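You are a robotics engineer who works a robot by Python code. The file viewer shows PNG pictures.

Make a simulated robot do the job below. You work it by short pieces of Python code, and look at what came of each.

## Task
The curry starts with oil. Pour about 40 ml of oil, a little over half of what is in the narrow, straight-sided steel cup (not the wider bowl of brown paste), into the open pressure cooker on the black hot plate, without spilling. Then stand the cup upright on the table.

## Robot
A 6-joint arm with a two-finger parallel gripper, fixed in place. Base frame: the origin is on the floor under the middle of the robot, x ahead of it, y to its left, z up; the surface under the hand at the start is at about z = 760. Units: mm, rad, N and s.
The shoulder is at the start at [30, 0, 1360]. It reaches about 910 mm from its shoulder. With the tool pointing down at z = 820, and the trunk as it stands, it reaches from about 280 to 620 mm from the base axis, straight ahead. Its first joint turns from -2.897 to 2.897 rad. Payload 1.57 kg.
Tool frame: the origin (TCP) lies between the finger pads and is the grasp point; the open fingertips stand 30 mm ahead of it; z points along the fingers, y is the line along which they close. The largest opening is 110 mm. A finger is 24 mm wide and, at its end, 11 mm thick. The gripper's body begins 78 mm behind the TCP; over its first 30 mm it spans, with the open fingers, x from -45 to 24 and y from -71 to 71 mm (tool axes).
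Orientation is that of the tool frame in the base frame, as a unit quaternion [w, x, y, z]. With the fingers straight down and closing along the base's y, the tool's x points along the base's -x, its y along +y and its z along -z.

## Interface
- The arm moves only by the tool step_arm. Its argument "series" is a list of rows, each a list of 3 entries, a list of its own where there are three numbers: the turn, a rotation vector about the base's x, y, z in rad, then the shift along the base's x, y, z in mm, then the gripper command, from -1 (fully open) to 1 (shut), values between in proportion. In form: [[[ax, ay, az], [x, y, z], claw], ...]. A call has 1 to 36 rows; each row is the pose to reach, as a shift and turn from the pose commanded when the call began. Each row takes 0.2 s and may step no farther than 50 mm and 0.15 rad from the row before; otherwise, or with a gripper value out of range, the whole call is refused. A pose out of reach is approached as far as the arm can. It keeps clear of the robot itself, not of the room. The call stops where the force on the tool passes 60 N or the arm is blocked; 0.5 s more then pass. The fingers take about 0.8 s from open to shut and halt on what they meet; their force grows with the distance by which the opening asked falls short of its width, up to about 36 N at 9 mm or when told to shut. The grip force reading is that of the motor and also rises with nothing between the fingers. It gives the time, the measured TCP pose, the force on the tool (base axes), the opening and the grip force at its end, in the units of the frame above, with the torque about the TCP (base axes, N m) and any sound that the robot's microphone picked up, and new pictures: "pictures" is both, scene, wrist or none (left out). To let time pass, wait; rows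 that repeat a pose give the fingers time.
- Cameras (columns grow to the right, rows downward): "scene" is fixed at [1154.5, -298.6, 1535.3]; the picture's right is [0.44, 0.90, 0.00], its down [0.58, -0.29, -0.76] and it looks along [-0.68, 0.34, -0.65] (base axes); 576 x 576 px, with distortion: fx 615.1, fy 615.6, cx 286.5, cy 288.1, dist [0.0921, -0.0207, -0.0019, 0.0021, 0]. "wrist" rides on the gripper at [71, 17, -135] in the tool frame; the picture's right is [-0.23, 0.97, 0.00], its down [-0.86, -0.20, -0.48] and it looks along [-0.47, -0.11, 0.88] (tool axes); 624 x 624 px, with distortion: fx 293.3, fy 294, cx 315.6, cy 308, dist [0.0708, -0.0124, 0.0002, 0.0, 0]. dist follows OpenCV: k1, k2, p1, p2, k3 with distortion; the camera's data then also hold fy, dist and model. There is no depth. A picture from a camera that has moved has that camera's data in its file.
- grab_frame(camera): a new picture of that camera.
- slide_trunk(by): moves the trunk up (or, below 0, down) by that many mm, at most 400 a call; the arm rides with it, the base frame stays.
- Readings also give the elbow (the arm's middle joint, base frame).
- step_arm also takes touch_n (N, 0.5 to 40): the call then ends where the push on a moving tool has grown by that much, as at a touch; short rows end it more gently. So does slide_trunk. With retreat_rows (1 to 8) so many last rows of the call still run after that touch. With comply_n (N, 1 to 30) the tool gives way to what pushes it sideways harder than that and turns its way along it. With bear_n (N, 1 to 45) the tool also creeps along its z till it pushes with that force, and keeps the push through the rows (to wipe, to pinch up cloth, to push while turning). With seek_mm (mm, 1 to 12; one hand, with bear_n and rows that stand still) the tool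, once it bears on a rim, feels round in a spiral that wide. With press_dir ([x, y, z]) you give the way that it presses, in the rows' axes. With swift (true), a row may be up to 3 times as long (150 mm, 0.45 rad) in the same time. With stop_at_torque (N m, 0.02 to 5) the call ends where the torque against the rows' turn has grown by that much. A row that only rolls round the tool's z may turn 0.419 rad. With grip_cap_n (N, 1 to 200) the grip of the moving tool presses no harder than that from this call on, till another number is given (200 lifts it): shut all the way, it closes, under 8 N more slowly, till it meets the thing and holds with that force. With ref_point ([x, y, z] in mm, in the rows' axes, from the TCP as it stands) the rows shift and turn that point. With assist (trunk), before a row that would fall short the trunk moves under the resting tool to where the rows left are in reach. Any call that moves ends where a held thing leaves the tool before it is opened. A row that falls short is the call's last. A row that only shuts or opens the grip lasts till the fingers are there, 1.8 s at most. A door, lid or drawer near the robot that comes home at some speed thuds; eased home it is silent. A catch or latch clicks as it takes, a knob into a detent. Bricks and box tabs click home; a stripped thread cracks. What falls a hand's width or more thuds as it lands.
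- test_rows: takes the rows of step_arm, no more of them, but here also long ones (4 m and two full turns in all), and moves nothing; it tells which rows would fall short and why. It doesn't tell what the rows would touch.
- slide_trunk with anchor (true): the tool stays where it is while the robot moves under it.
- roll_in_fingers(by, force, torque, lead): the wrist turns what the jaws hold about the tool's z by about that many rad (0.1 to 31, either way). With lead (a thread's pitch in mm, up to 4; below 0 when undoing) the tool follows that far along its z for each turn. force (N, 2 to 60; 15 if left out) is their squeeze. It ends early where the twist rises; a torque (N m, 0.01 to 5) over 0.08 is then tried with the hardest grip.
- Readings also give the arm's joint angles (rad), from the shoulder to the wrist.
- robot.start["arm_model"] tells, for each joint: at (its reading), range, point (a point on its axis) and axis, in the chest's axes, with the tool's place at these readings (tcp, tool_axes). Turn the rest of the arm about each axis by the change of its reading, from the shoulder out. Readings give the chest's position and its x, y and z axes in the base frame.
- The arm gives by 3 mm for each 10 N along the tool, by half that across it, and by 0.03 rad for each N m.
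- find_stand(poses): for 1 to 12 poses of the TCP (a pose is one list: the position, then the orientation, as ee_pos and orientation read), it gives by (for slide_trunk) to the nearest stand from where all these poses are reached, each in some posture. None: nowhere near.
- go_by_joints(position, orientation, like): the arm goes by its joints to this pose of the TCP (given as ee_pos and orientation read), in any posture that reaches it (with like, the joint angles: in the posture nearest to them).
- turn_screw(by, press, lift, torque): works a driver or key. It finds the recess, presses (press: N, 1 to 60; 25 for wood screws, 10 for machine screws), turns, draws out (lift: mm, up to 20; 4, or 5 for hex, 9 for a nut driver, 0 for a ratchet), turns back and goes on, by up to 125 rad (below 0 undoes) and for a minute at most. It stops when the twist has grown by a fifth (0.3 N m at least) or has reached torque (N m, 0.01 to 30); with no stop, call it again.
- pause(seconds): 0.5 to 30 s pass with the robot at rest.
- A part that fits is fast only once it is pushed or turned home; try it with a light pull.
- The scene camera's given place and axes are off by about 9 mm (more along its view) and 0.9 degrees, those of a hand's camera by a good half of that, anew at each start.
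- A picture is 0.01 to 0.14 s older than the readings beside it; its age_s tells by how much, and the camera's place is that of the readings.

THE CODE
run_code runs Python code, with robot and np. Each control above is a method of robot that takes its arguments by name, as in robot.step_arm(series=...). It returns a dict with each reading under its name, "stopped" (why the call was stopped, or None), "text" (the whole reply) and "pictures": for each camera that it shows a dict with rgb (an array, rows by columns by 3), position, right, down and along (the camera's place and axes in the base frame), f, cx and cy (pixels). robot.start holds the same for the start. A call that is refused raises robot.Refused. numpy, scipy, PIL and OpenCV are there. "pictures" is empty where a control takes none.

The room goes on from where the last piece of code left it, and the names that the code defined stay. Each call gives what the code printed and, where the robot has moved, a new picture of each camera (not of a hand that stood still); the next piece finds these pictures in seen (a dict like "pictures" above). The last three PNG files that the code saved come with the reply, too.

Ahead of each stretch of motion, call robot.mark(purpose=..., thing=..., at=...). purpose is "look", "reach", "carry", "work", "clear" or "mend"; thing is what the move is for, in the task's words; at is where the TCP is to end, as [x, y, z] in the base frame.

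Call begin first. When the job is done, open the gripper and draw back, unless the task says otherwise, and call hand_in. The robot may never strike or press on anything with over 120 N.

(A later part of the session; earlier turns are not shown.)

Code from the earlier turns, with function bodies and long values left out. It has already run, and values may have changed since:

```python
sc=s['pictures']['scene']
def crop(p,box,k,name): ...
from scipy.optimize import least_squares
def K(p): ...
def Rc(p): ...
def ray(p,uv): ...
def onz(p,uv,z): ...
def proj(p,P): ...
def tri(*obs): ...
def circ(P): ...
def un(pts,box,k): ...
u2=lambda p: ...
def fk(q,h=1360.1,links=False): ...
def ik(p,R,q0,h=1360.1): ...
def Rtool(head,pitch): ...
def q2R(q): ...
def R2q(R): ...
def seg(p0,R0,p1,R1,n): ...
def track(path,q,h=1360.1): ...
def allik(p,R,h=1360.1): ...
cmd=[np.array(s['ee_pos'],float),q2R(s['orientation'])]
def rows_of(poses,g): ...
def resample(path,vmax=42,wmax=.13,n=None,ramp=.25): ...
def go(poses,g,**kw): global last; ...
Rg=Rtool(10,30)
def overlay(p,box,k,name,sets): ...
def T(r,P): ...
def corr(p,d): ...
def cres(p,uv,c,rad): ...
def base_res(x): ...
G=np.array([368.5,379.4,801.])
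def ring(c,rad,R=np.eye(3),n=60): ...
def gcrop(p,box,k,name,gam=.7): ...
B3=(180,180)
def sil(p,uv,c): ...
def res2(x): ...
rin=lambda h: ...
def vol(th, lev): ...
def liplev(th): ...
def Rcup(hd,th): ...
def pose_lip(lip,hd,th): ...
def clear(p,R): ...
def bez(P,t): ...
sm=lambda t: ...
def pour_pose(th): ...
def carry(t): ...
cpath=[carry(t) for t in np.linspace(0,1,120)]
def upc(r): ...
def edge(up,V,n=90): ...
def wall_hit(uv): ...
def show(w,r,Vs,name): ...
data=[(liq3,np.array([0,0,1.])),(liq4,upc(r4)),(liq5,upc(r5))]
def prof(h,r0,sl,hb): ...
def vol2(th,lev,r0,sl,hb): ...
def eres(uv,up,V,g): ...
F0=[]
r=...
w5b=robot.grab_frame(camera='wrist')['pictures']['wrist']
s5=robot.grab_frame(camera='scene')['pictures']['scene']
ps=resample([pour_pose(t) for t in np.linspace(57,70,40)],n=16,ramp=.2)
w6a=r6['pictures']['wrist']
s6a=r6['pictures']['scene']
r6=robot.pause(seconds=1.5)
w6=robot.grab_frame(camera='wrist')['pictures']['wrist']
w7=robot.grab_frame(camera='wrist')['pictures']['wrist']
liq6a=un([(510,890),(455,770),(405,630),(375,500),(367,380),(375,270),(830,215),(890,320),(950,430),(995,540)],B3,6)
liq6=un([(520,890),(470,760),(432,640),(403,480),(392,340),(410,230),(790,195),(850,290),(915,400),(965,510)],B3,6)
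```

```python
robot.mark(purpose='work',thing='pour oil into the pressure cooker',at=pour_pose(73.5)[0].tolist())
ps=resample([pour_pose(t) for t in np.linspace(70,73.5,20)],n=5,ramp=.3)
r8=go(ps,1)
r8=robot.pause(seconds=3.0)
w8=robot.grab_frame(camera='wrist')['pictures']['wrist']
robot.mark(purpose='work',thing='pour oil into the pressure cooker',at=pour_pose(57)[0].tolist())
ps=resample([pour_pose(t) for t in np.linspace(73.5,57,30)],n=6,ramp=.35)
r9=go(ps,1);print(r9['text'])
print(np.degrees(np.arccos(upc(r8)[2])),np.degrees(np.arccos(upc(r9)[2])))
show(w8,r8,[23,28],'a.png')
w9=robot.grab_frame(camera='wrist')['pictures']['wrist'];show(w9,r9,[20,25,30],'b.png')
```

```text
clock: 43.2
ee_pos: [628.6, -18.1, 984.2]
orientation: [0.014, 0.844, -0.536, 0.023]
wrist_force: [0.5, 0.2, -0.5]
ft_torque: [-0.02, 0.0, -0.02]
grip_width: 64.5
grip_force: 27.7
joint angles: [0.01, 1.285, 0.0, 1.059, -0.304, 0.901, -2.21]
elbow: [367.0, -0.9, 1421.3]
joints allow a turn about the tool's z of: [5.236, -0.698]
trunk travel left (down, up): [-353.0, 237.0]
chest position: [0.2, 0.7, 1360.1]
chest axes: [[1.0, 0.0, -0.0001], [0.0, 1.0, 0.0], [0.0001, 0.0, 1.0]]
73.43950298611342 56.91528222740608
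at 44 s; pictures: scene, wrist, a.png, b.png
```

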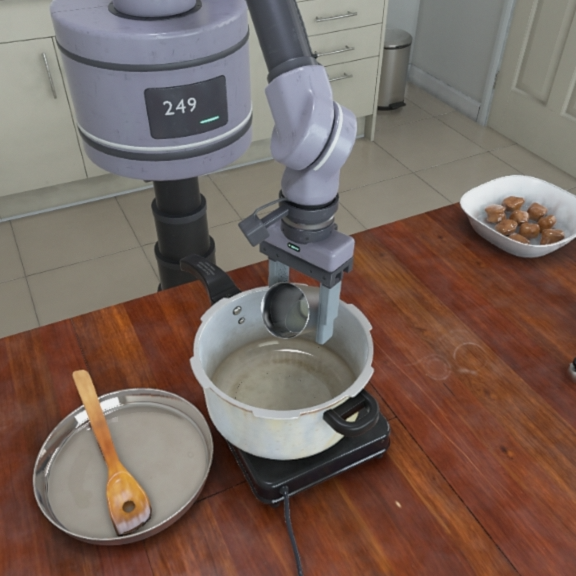

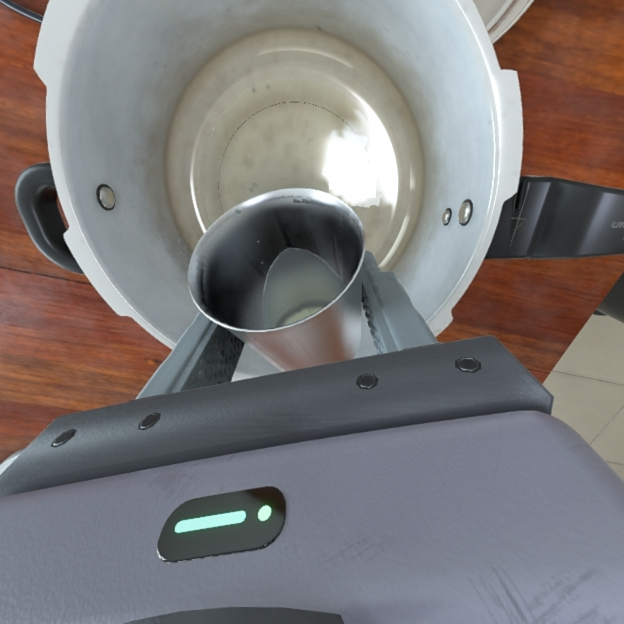

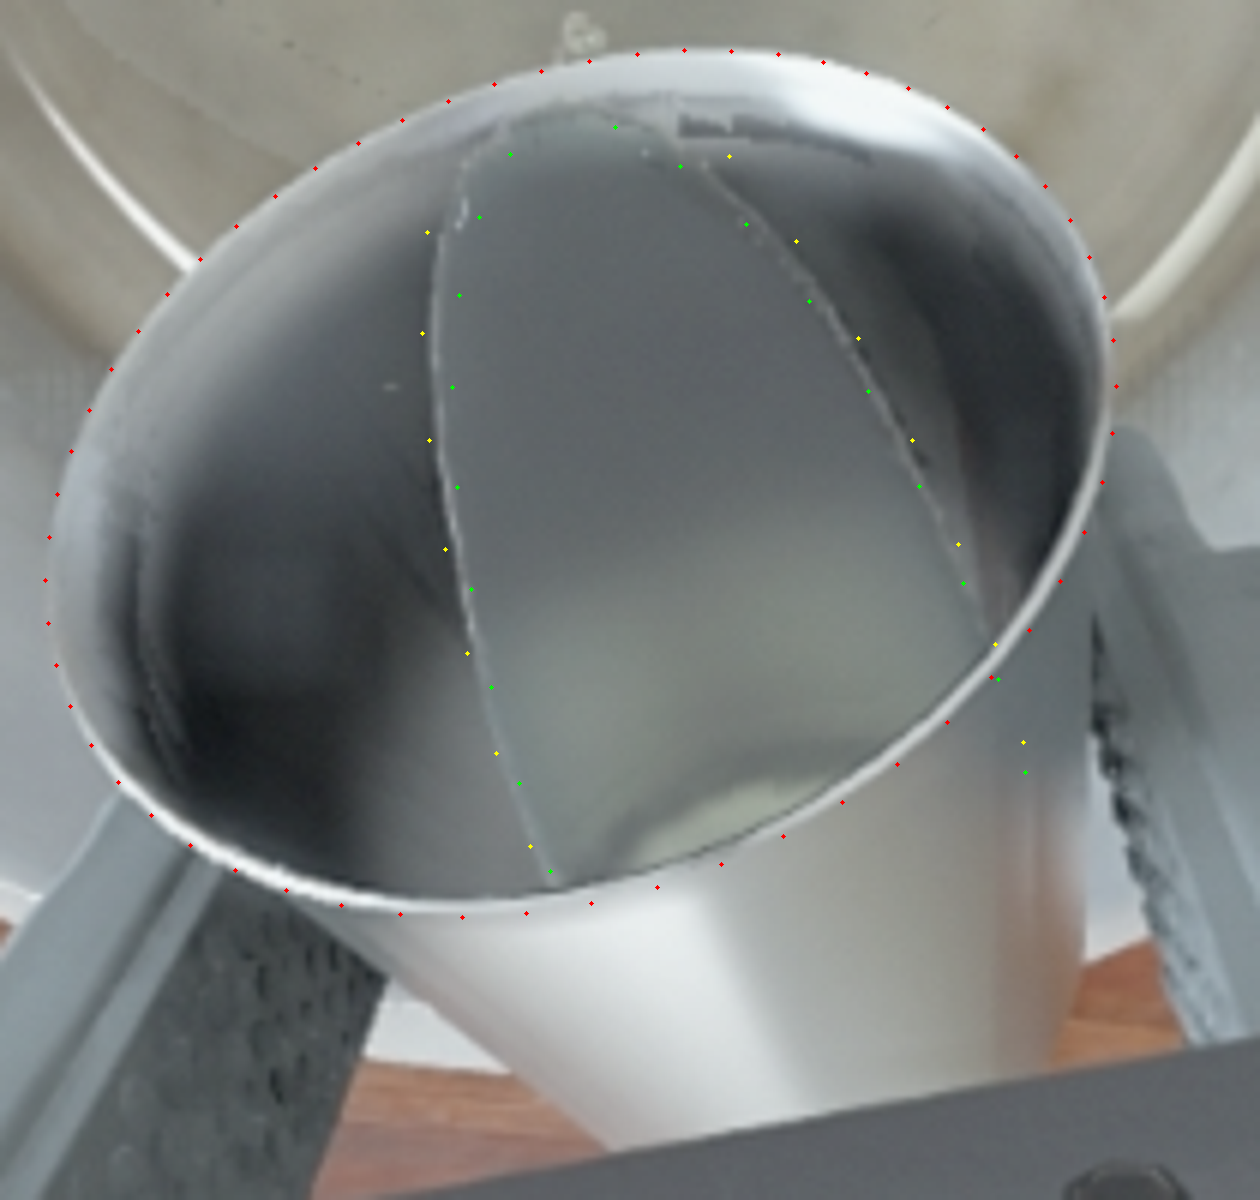

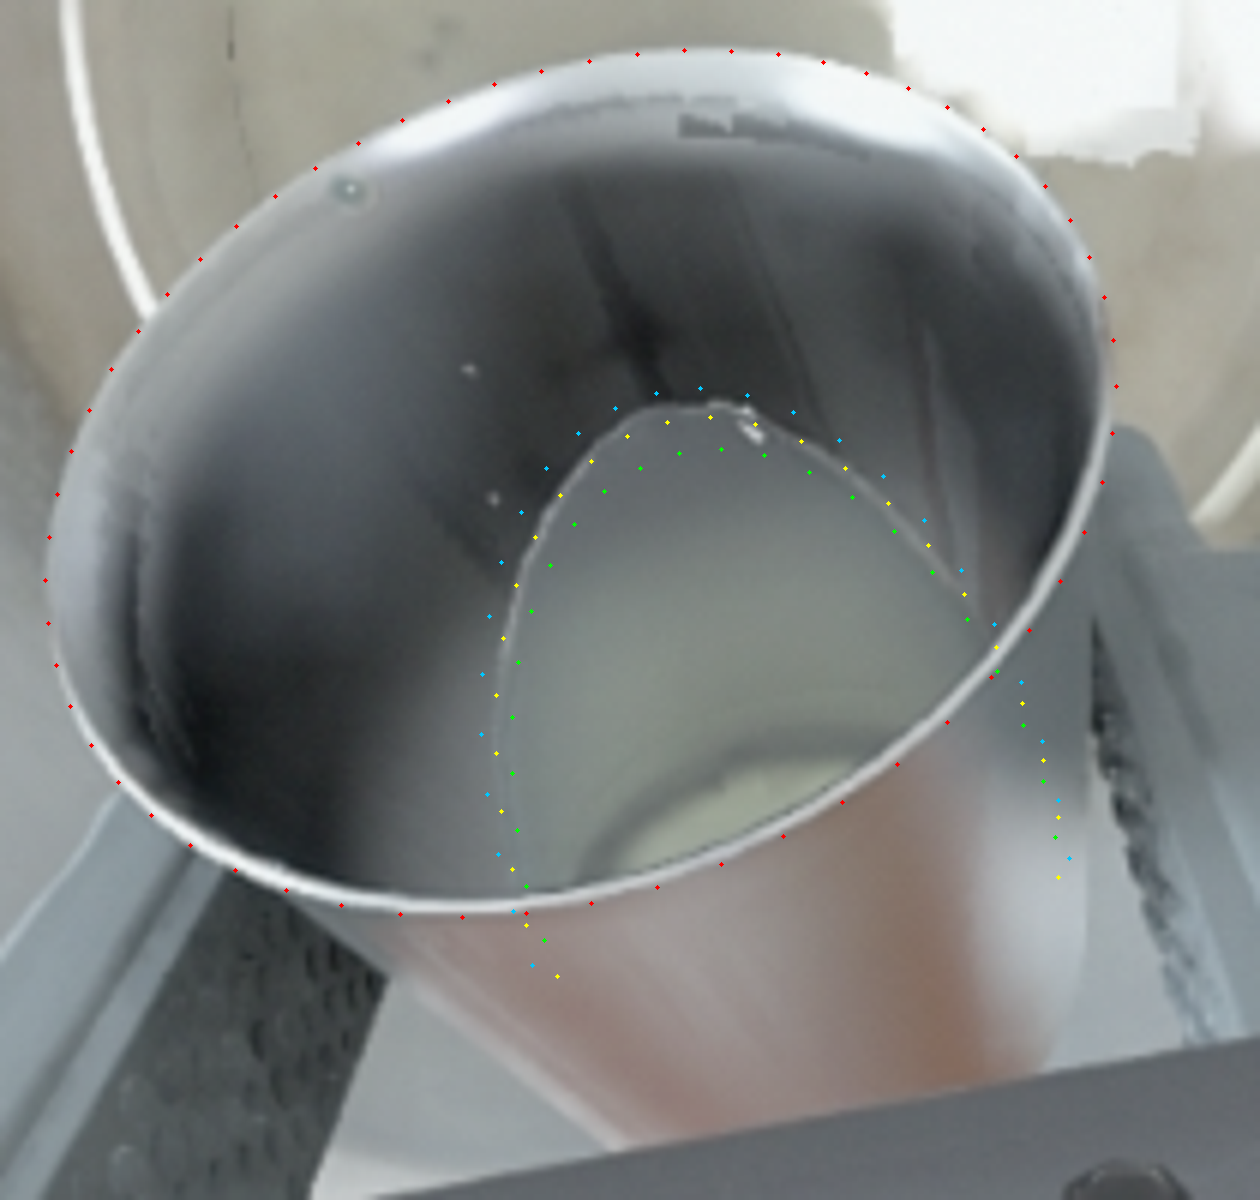

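```python
back=[pour_pose(t) for t in np.linspace(57,20,40)]+[c for c in cpath[::-1][1:] if c[0][2]>G[2]+6]
ps=resample(back,vmax=34,wmax=.11,ramp=.22);print(len(ps),ps[-1][0],min(clear(*p)[0] for p in ps))
robot.mark(purpose='carry',thing='steel cup of oil',at=G.tolist())
r10=go(ps,1);print(r10['text'])
if not r10['stopped']:
    r11=go(seg(cmd[0],cmd[1],G-[0,0,1.5],Rg,5),1,touch_n=3);print(r11['text'],r11['stopped'])
```

```text
31 [368.604 379.249 812.332] 26.519797782751052
clock: 50.2
ee_pos: [367.2, 376.7, 812.1]
orientation: [-0.045, 0.862, 0.075, 0.499]
wrist_force: [-0.4, -1.0, -0.7]
ft_torque: [0.01, -0.03, 0.0]
grip_width: 64.5
grip_force: 27.1
joint angles: [-1.204, 1.789, 0.0, 1.349, -2.449, 1.23, -0.342]
elbow: [144.7, 304.5, 1250.8]
joints allow a turn about the tool's z of: [3.316, -2.618]
trunk travel left (down, up): [-353.0, 237.0]
chest position: [-0.0, 0.7, 1360.1]
chest axes: [[1.0, 0.0, 0.0], [0.0, 1.0, 0.0], [0.0, 0.0, 1.0]]
clock: 51.9
ee_pos: [369.0, 378.0, 800.8]
orientation: [-0.044, 0.862, 0.074, 0.499]
wrist_force: [-0.8, 0.2, 0.1]
ft_torque: [-0.04, -0.02, -0.02]
grip_width: 64.7
grip_force: 27.2
joint angles: [-1.206, 1.826, 0.0, 1.295, -2.435, 1.22, -0.356]
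elbow: [142.8, 300.1, 1235.5]
joints allow a turn about the tool's z of: [3.316, -2.618]
trunk travel left (down, up): [-353.0, 237.0]
chest position: [-0.1, 0.6, 1360.1]
chest axes: [[1.0, 0.0, 0.0001], [0.0, 1.0, 0.0], [-0.0001, 0.0, 1.0]]
stopped in row 5: the force on the tool changed by as much as was asked; the commanded pose now lies on the row's line, as far along as the tool got stopped in row 5: the force on the tool changed by as much as was asked; the commanded pose now lies on the row's line, as far along as the tool got
at 52 s; pictures: scene, wrist
```

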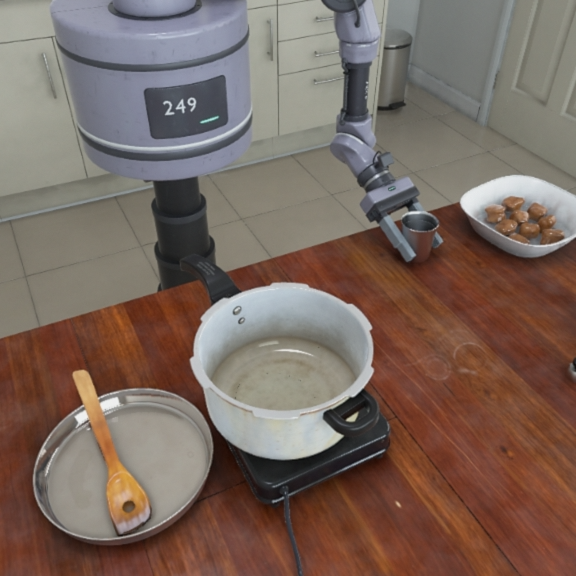

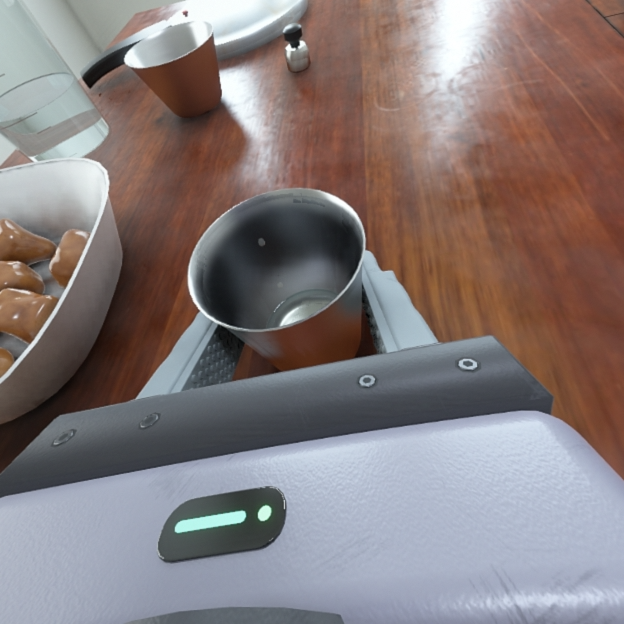

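```python
w11=seen['wrist'];show(w11,r11,[26,68.5],'a.png')
end=G-Rg[:,2]*115+[0,0,45]
robot.mark(purpose='clear',thing='steel cup of oil',at=end.tolist())
r12=robot.step_arm(series=[[[0,0,0],[0,0,0],-1]]);print(r12['grip_width'])
if r12['grip_width']>100:
    r13=go(resample([tuple(cmd)]+seg(cmd[0],cmd[1],end,cmd[1],20),n=7,ramp=.35),-1);print(r13['text'])
s13=robot.grab_frame(camera='scene')['pictures']['scene'];crop(s13,(160,170,500,520),3,'b.png');crop(sc,(160,170,500,520),3,'c.png')
```

```text
110.0
clock: 54.6
ee_pos: [268.6, 361.9, 902.7]
orientation: [-0.045, 0.862, 0.075, 0.499]
wrist_force: [0.0, 0.8, 0.3]
ft_torque: [-0.02, 0.01, 0.01]
grip_width: 110.0
grip_force: 0.1
joint angles: [-1.471, 1.517, 0.0, 1.798, -2.297, 1.299, -0.175]
elbow: [62.0, 339.3, 1341.8]
joints allow a turn about the tool's z of: [3.142, -2.793]
trunk travel left (down, up): [-353.0, 237.0]
chest position: [-0.2, 0.7, 1360.1]
chest axes: [[1.0, 0.0, 0.0002], [0.0, 1.0, 0.0], [-0.0002, 0.0, 1.0]]
at 55 s; pictures: scene, wrist, a.png, b.png, c.png
```

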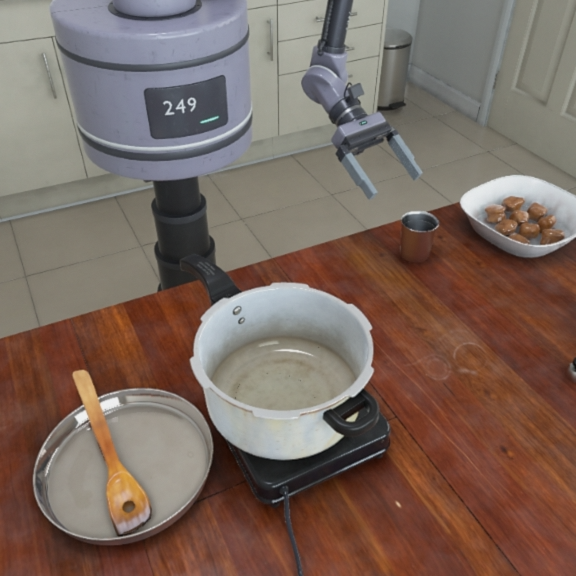

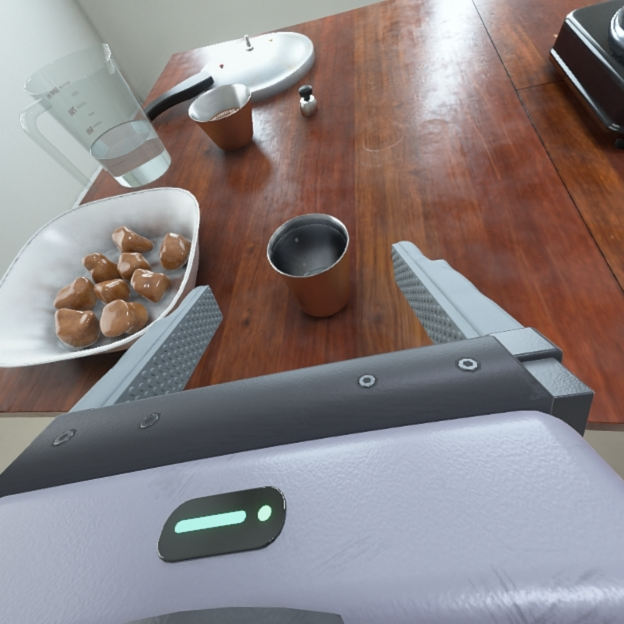

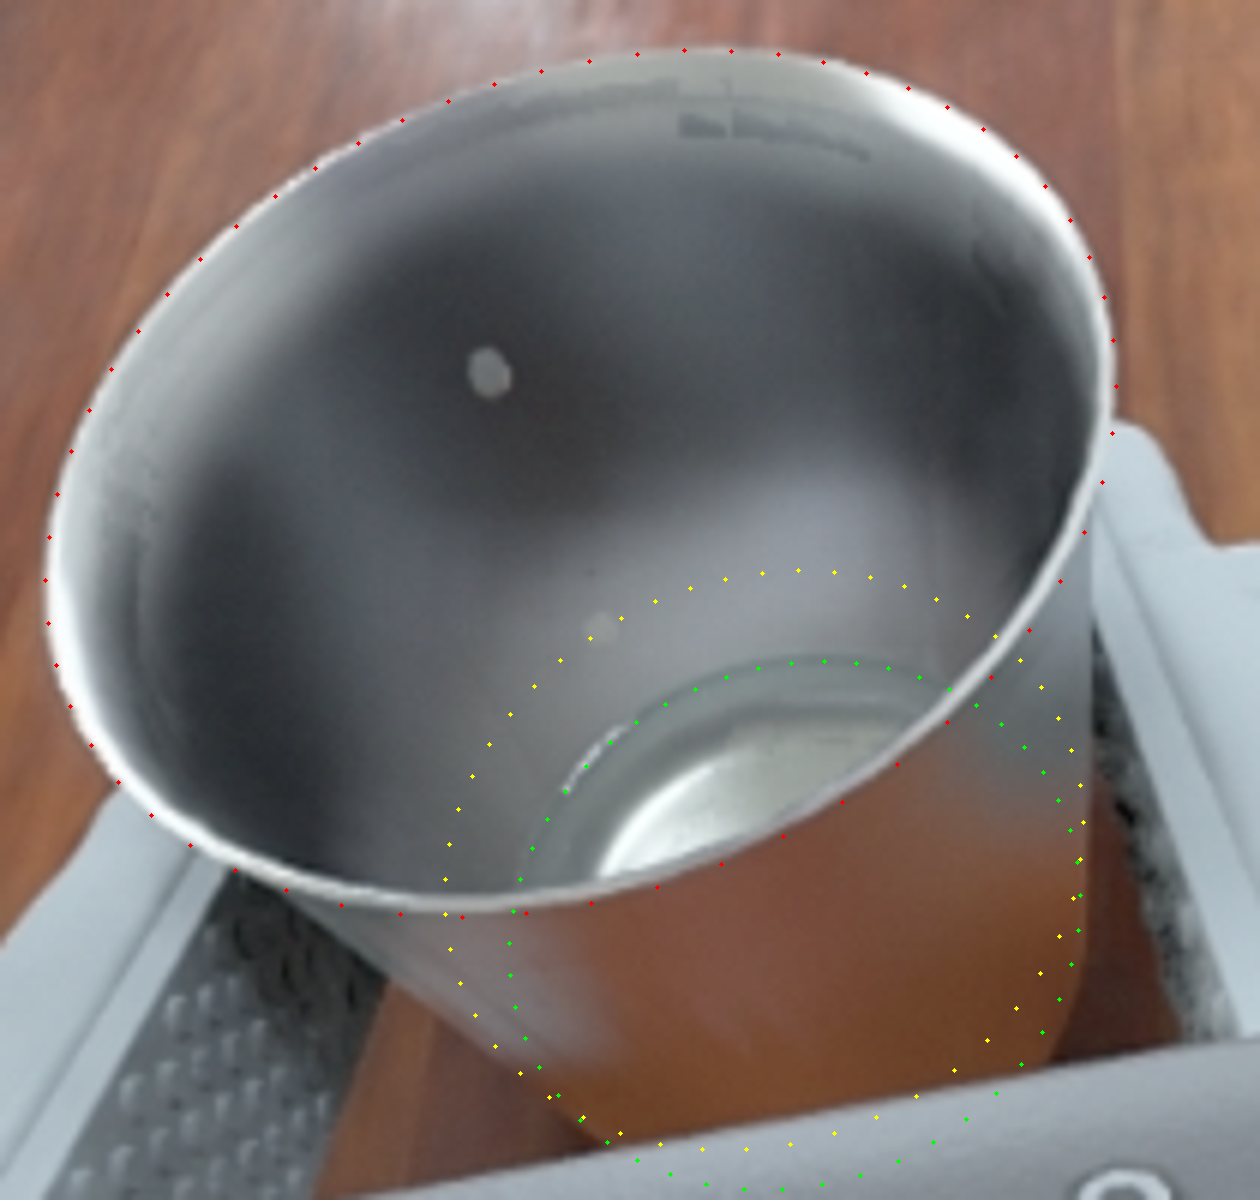

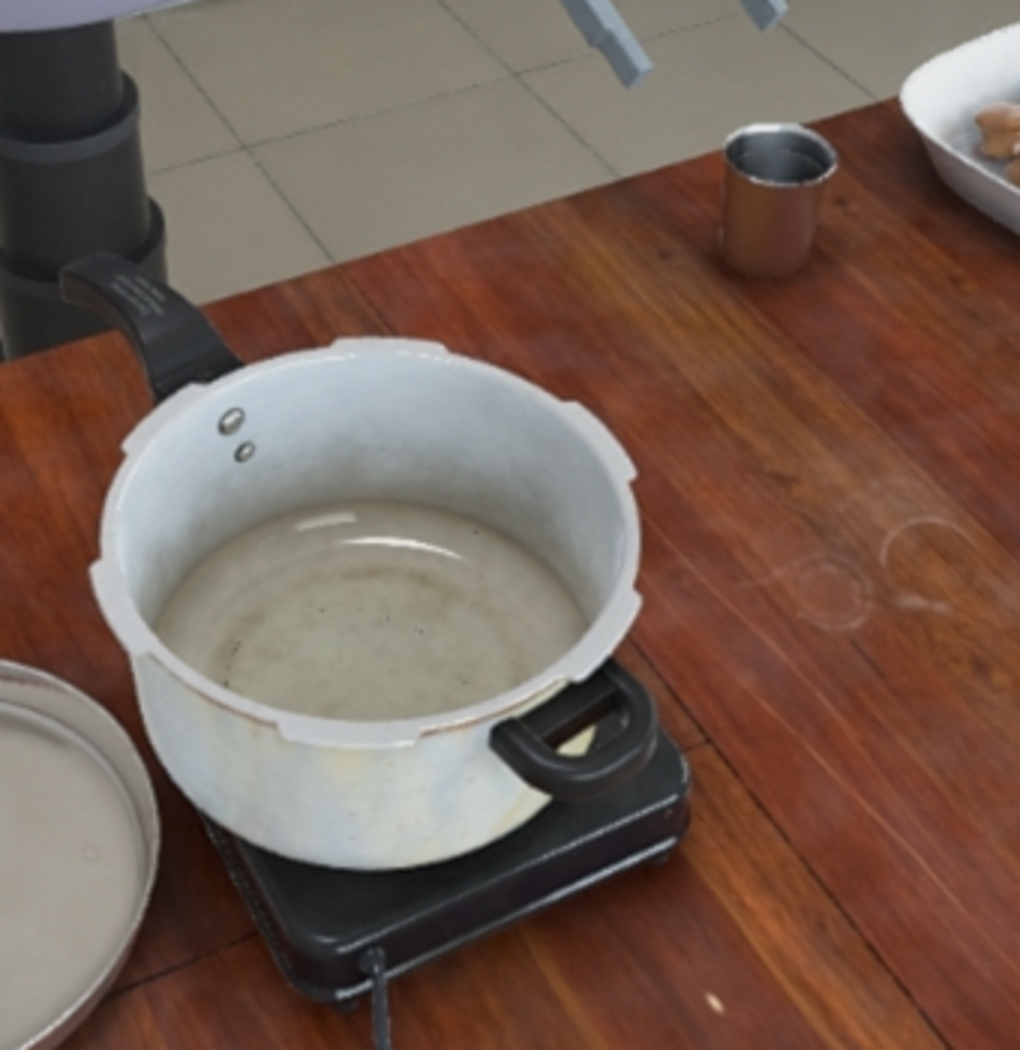

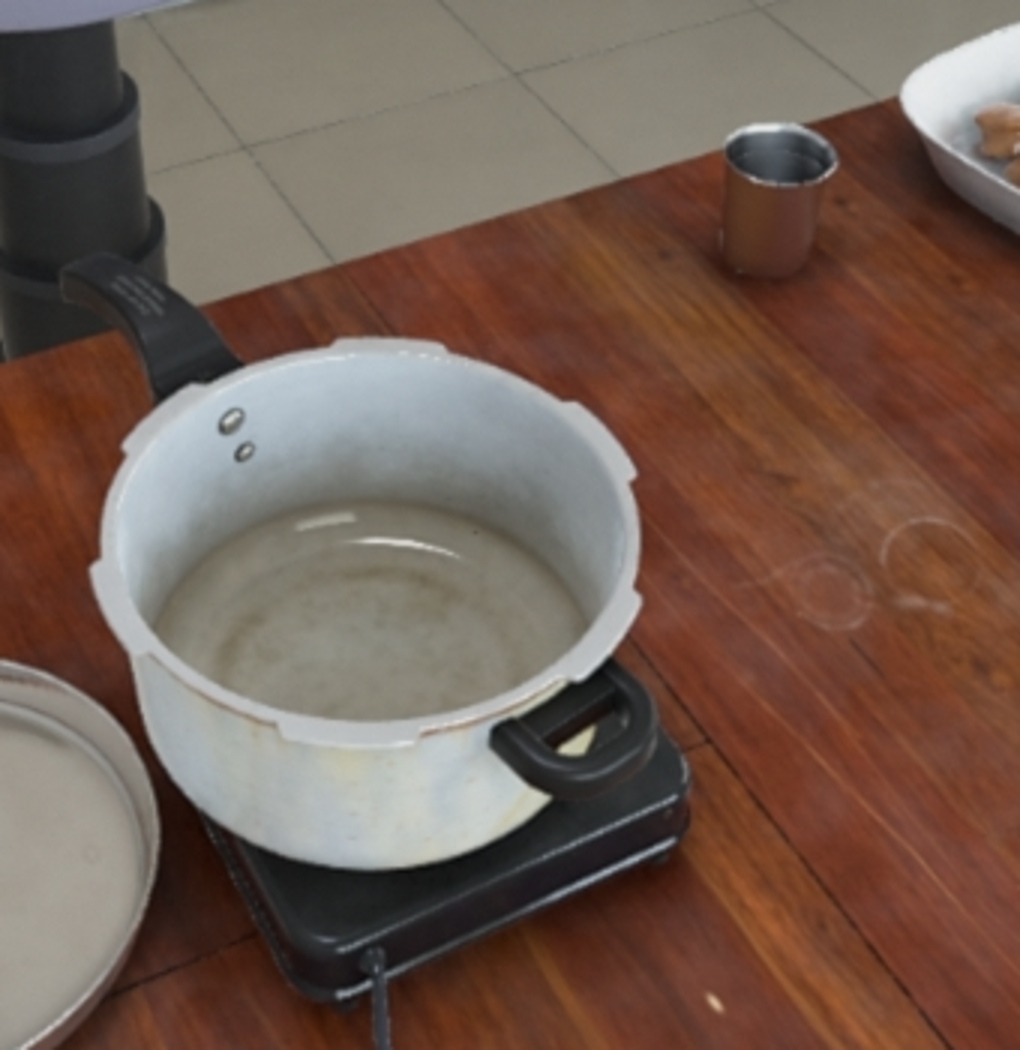

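Request:
hand_in()

```text
Handed in.
```

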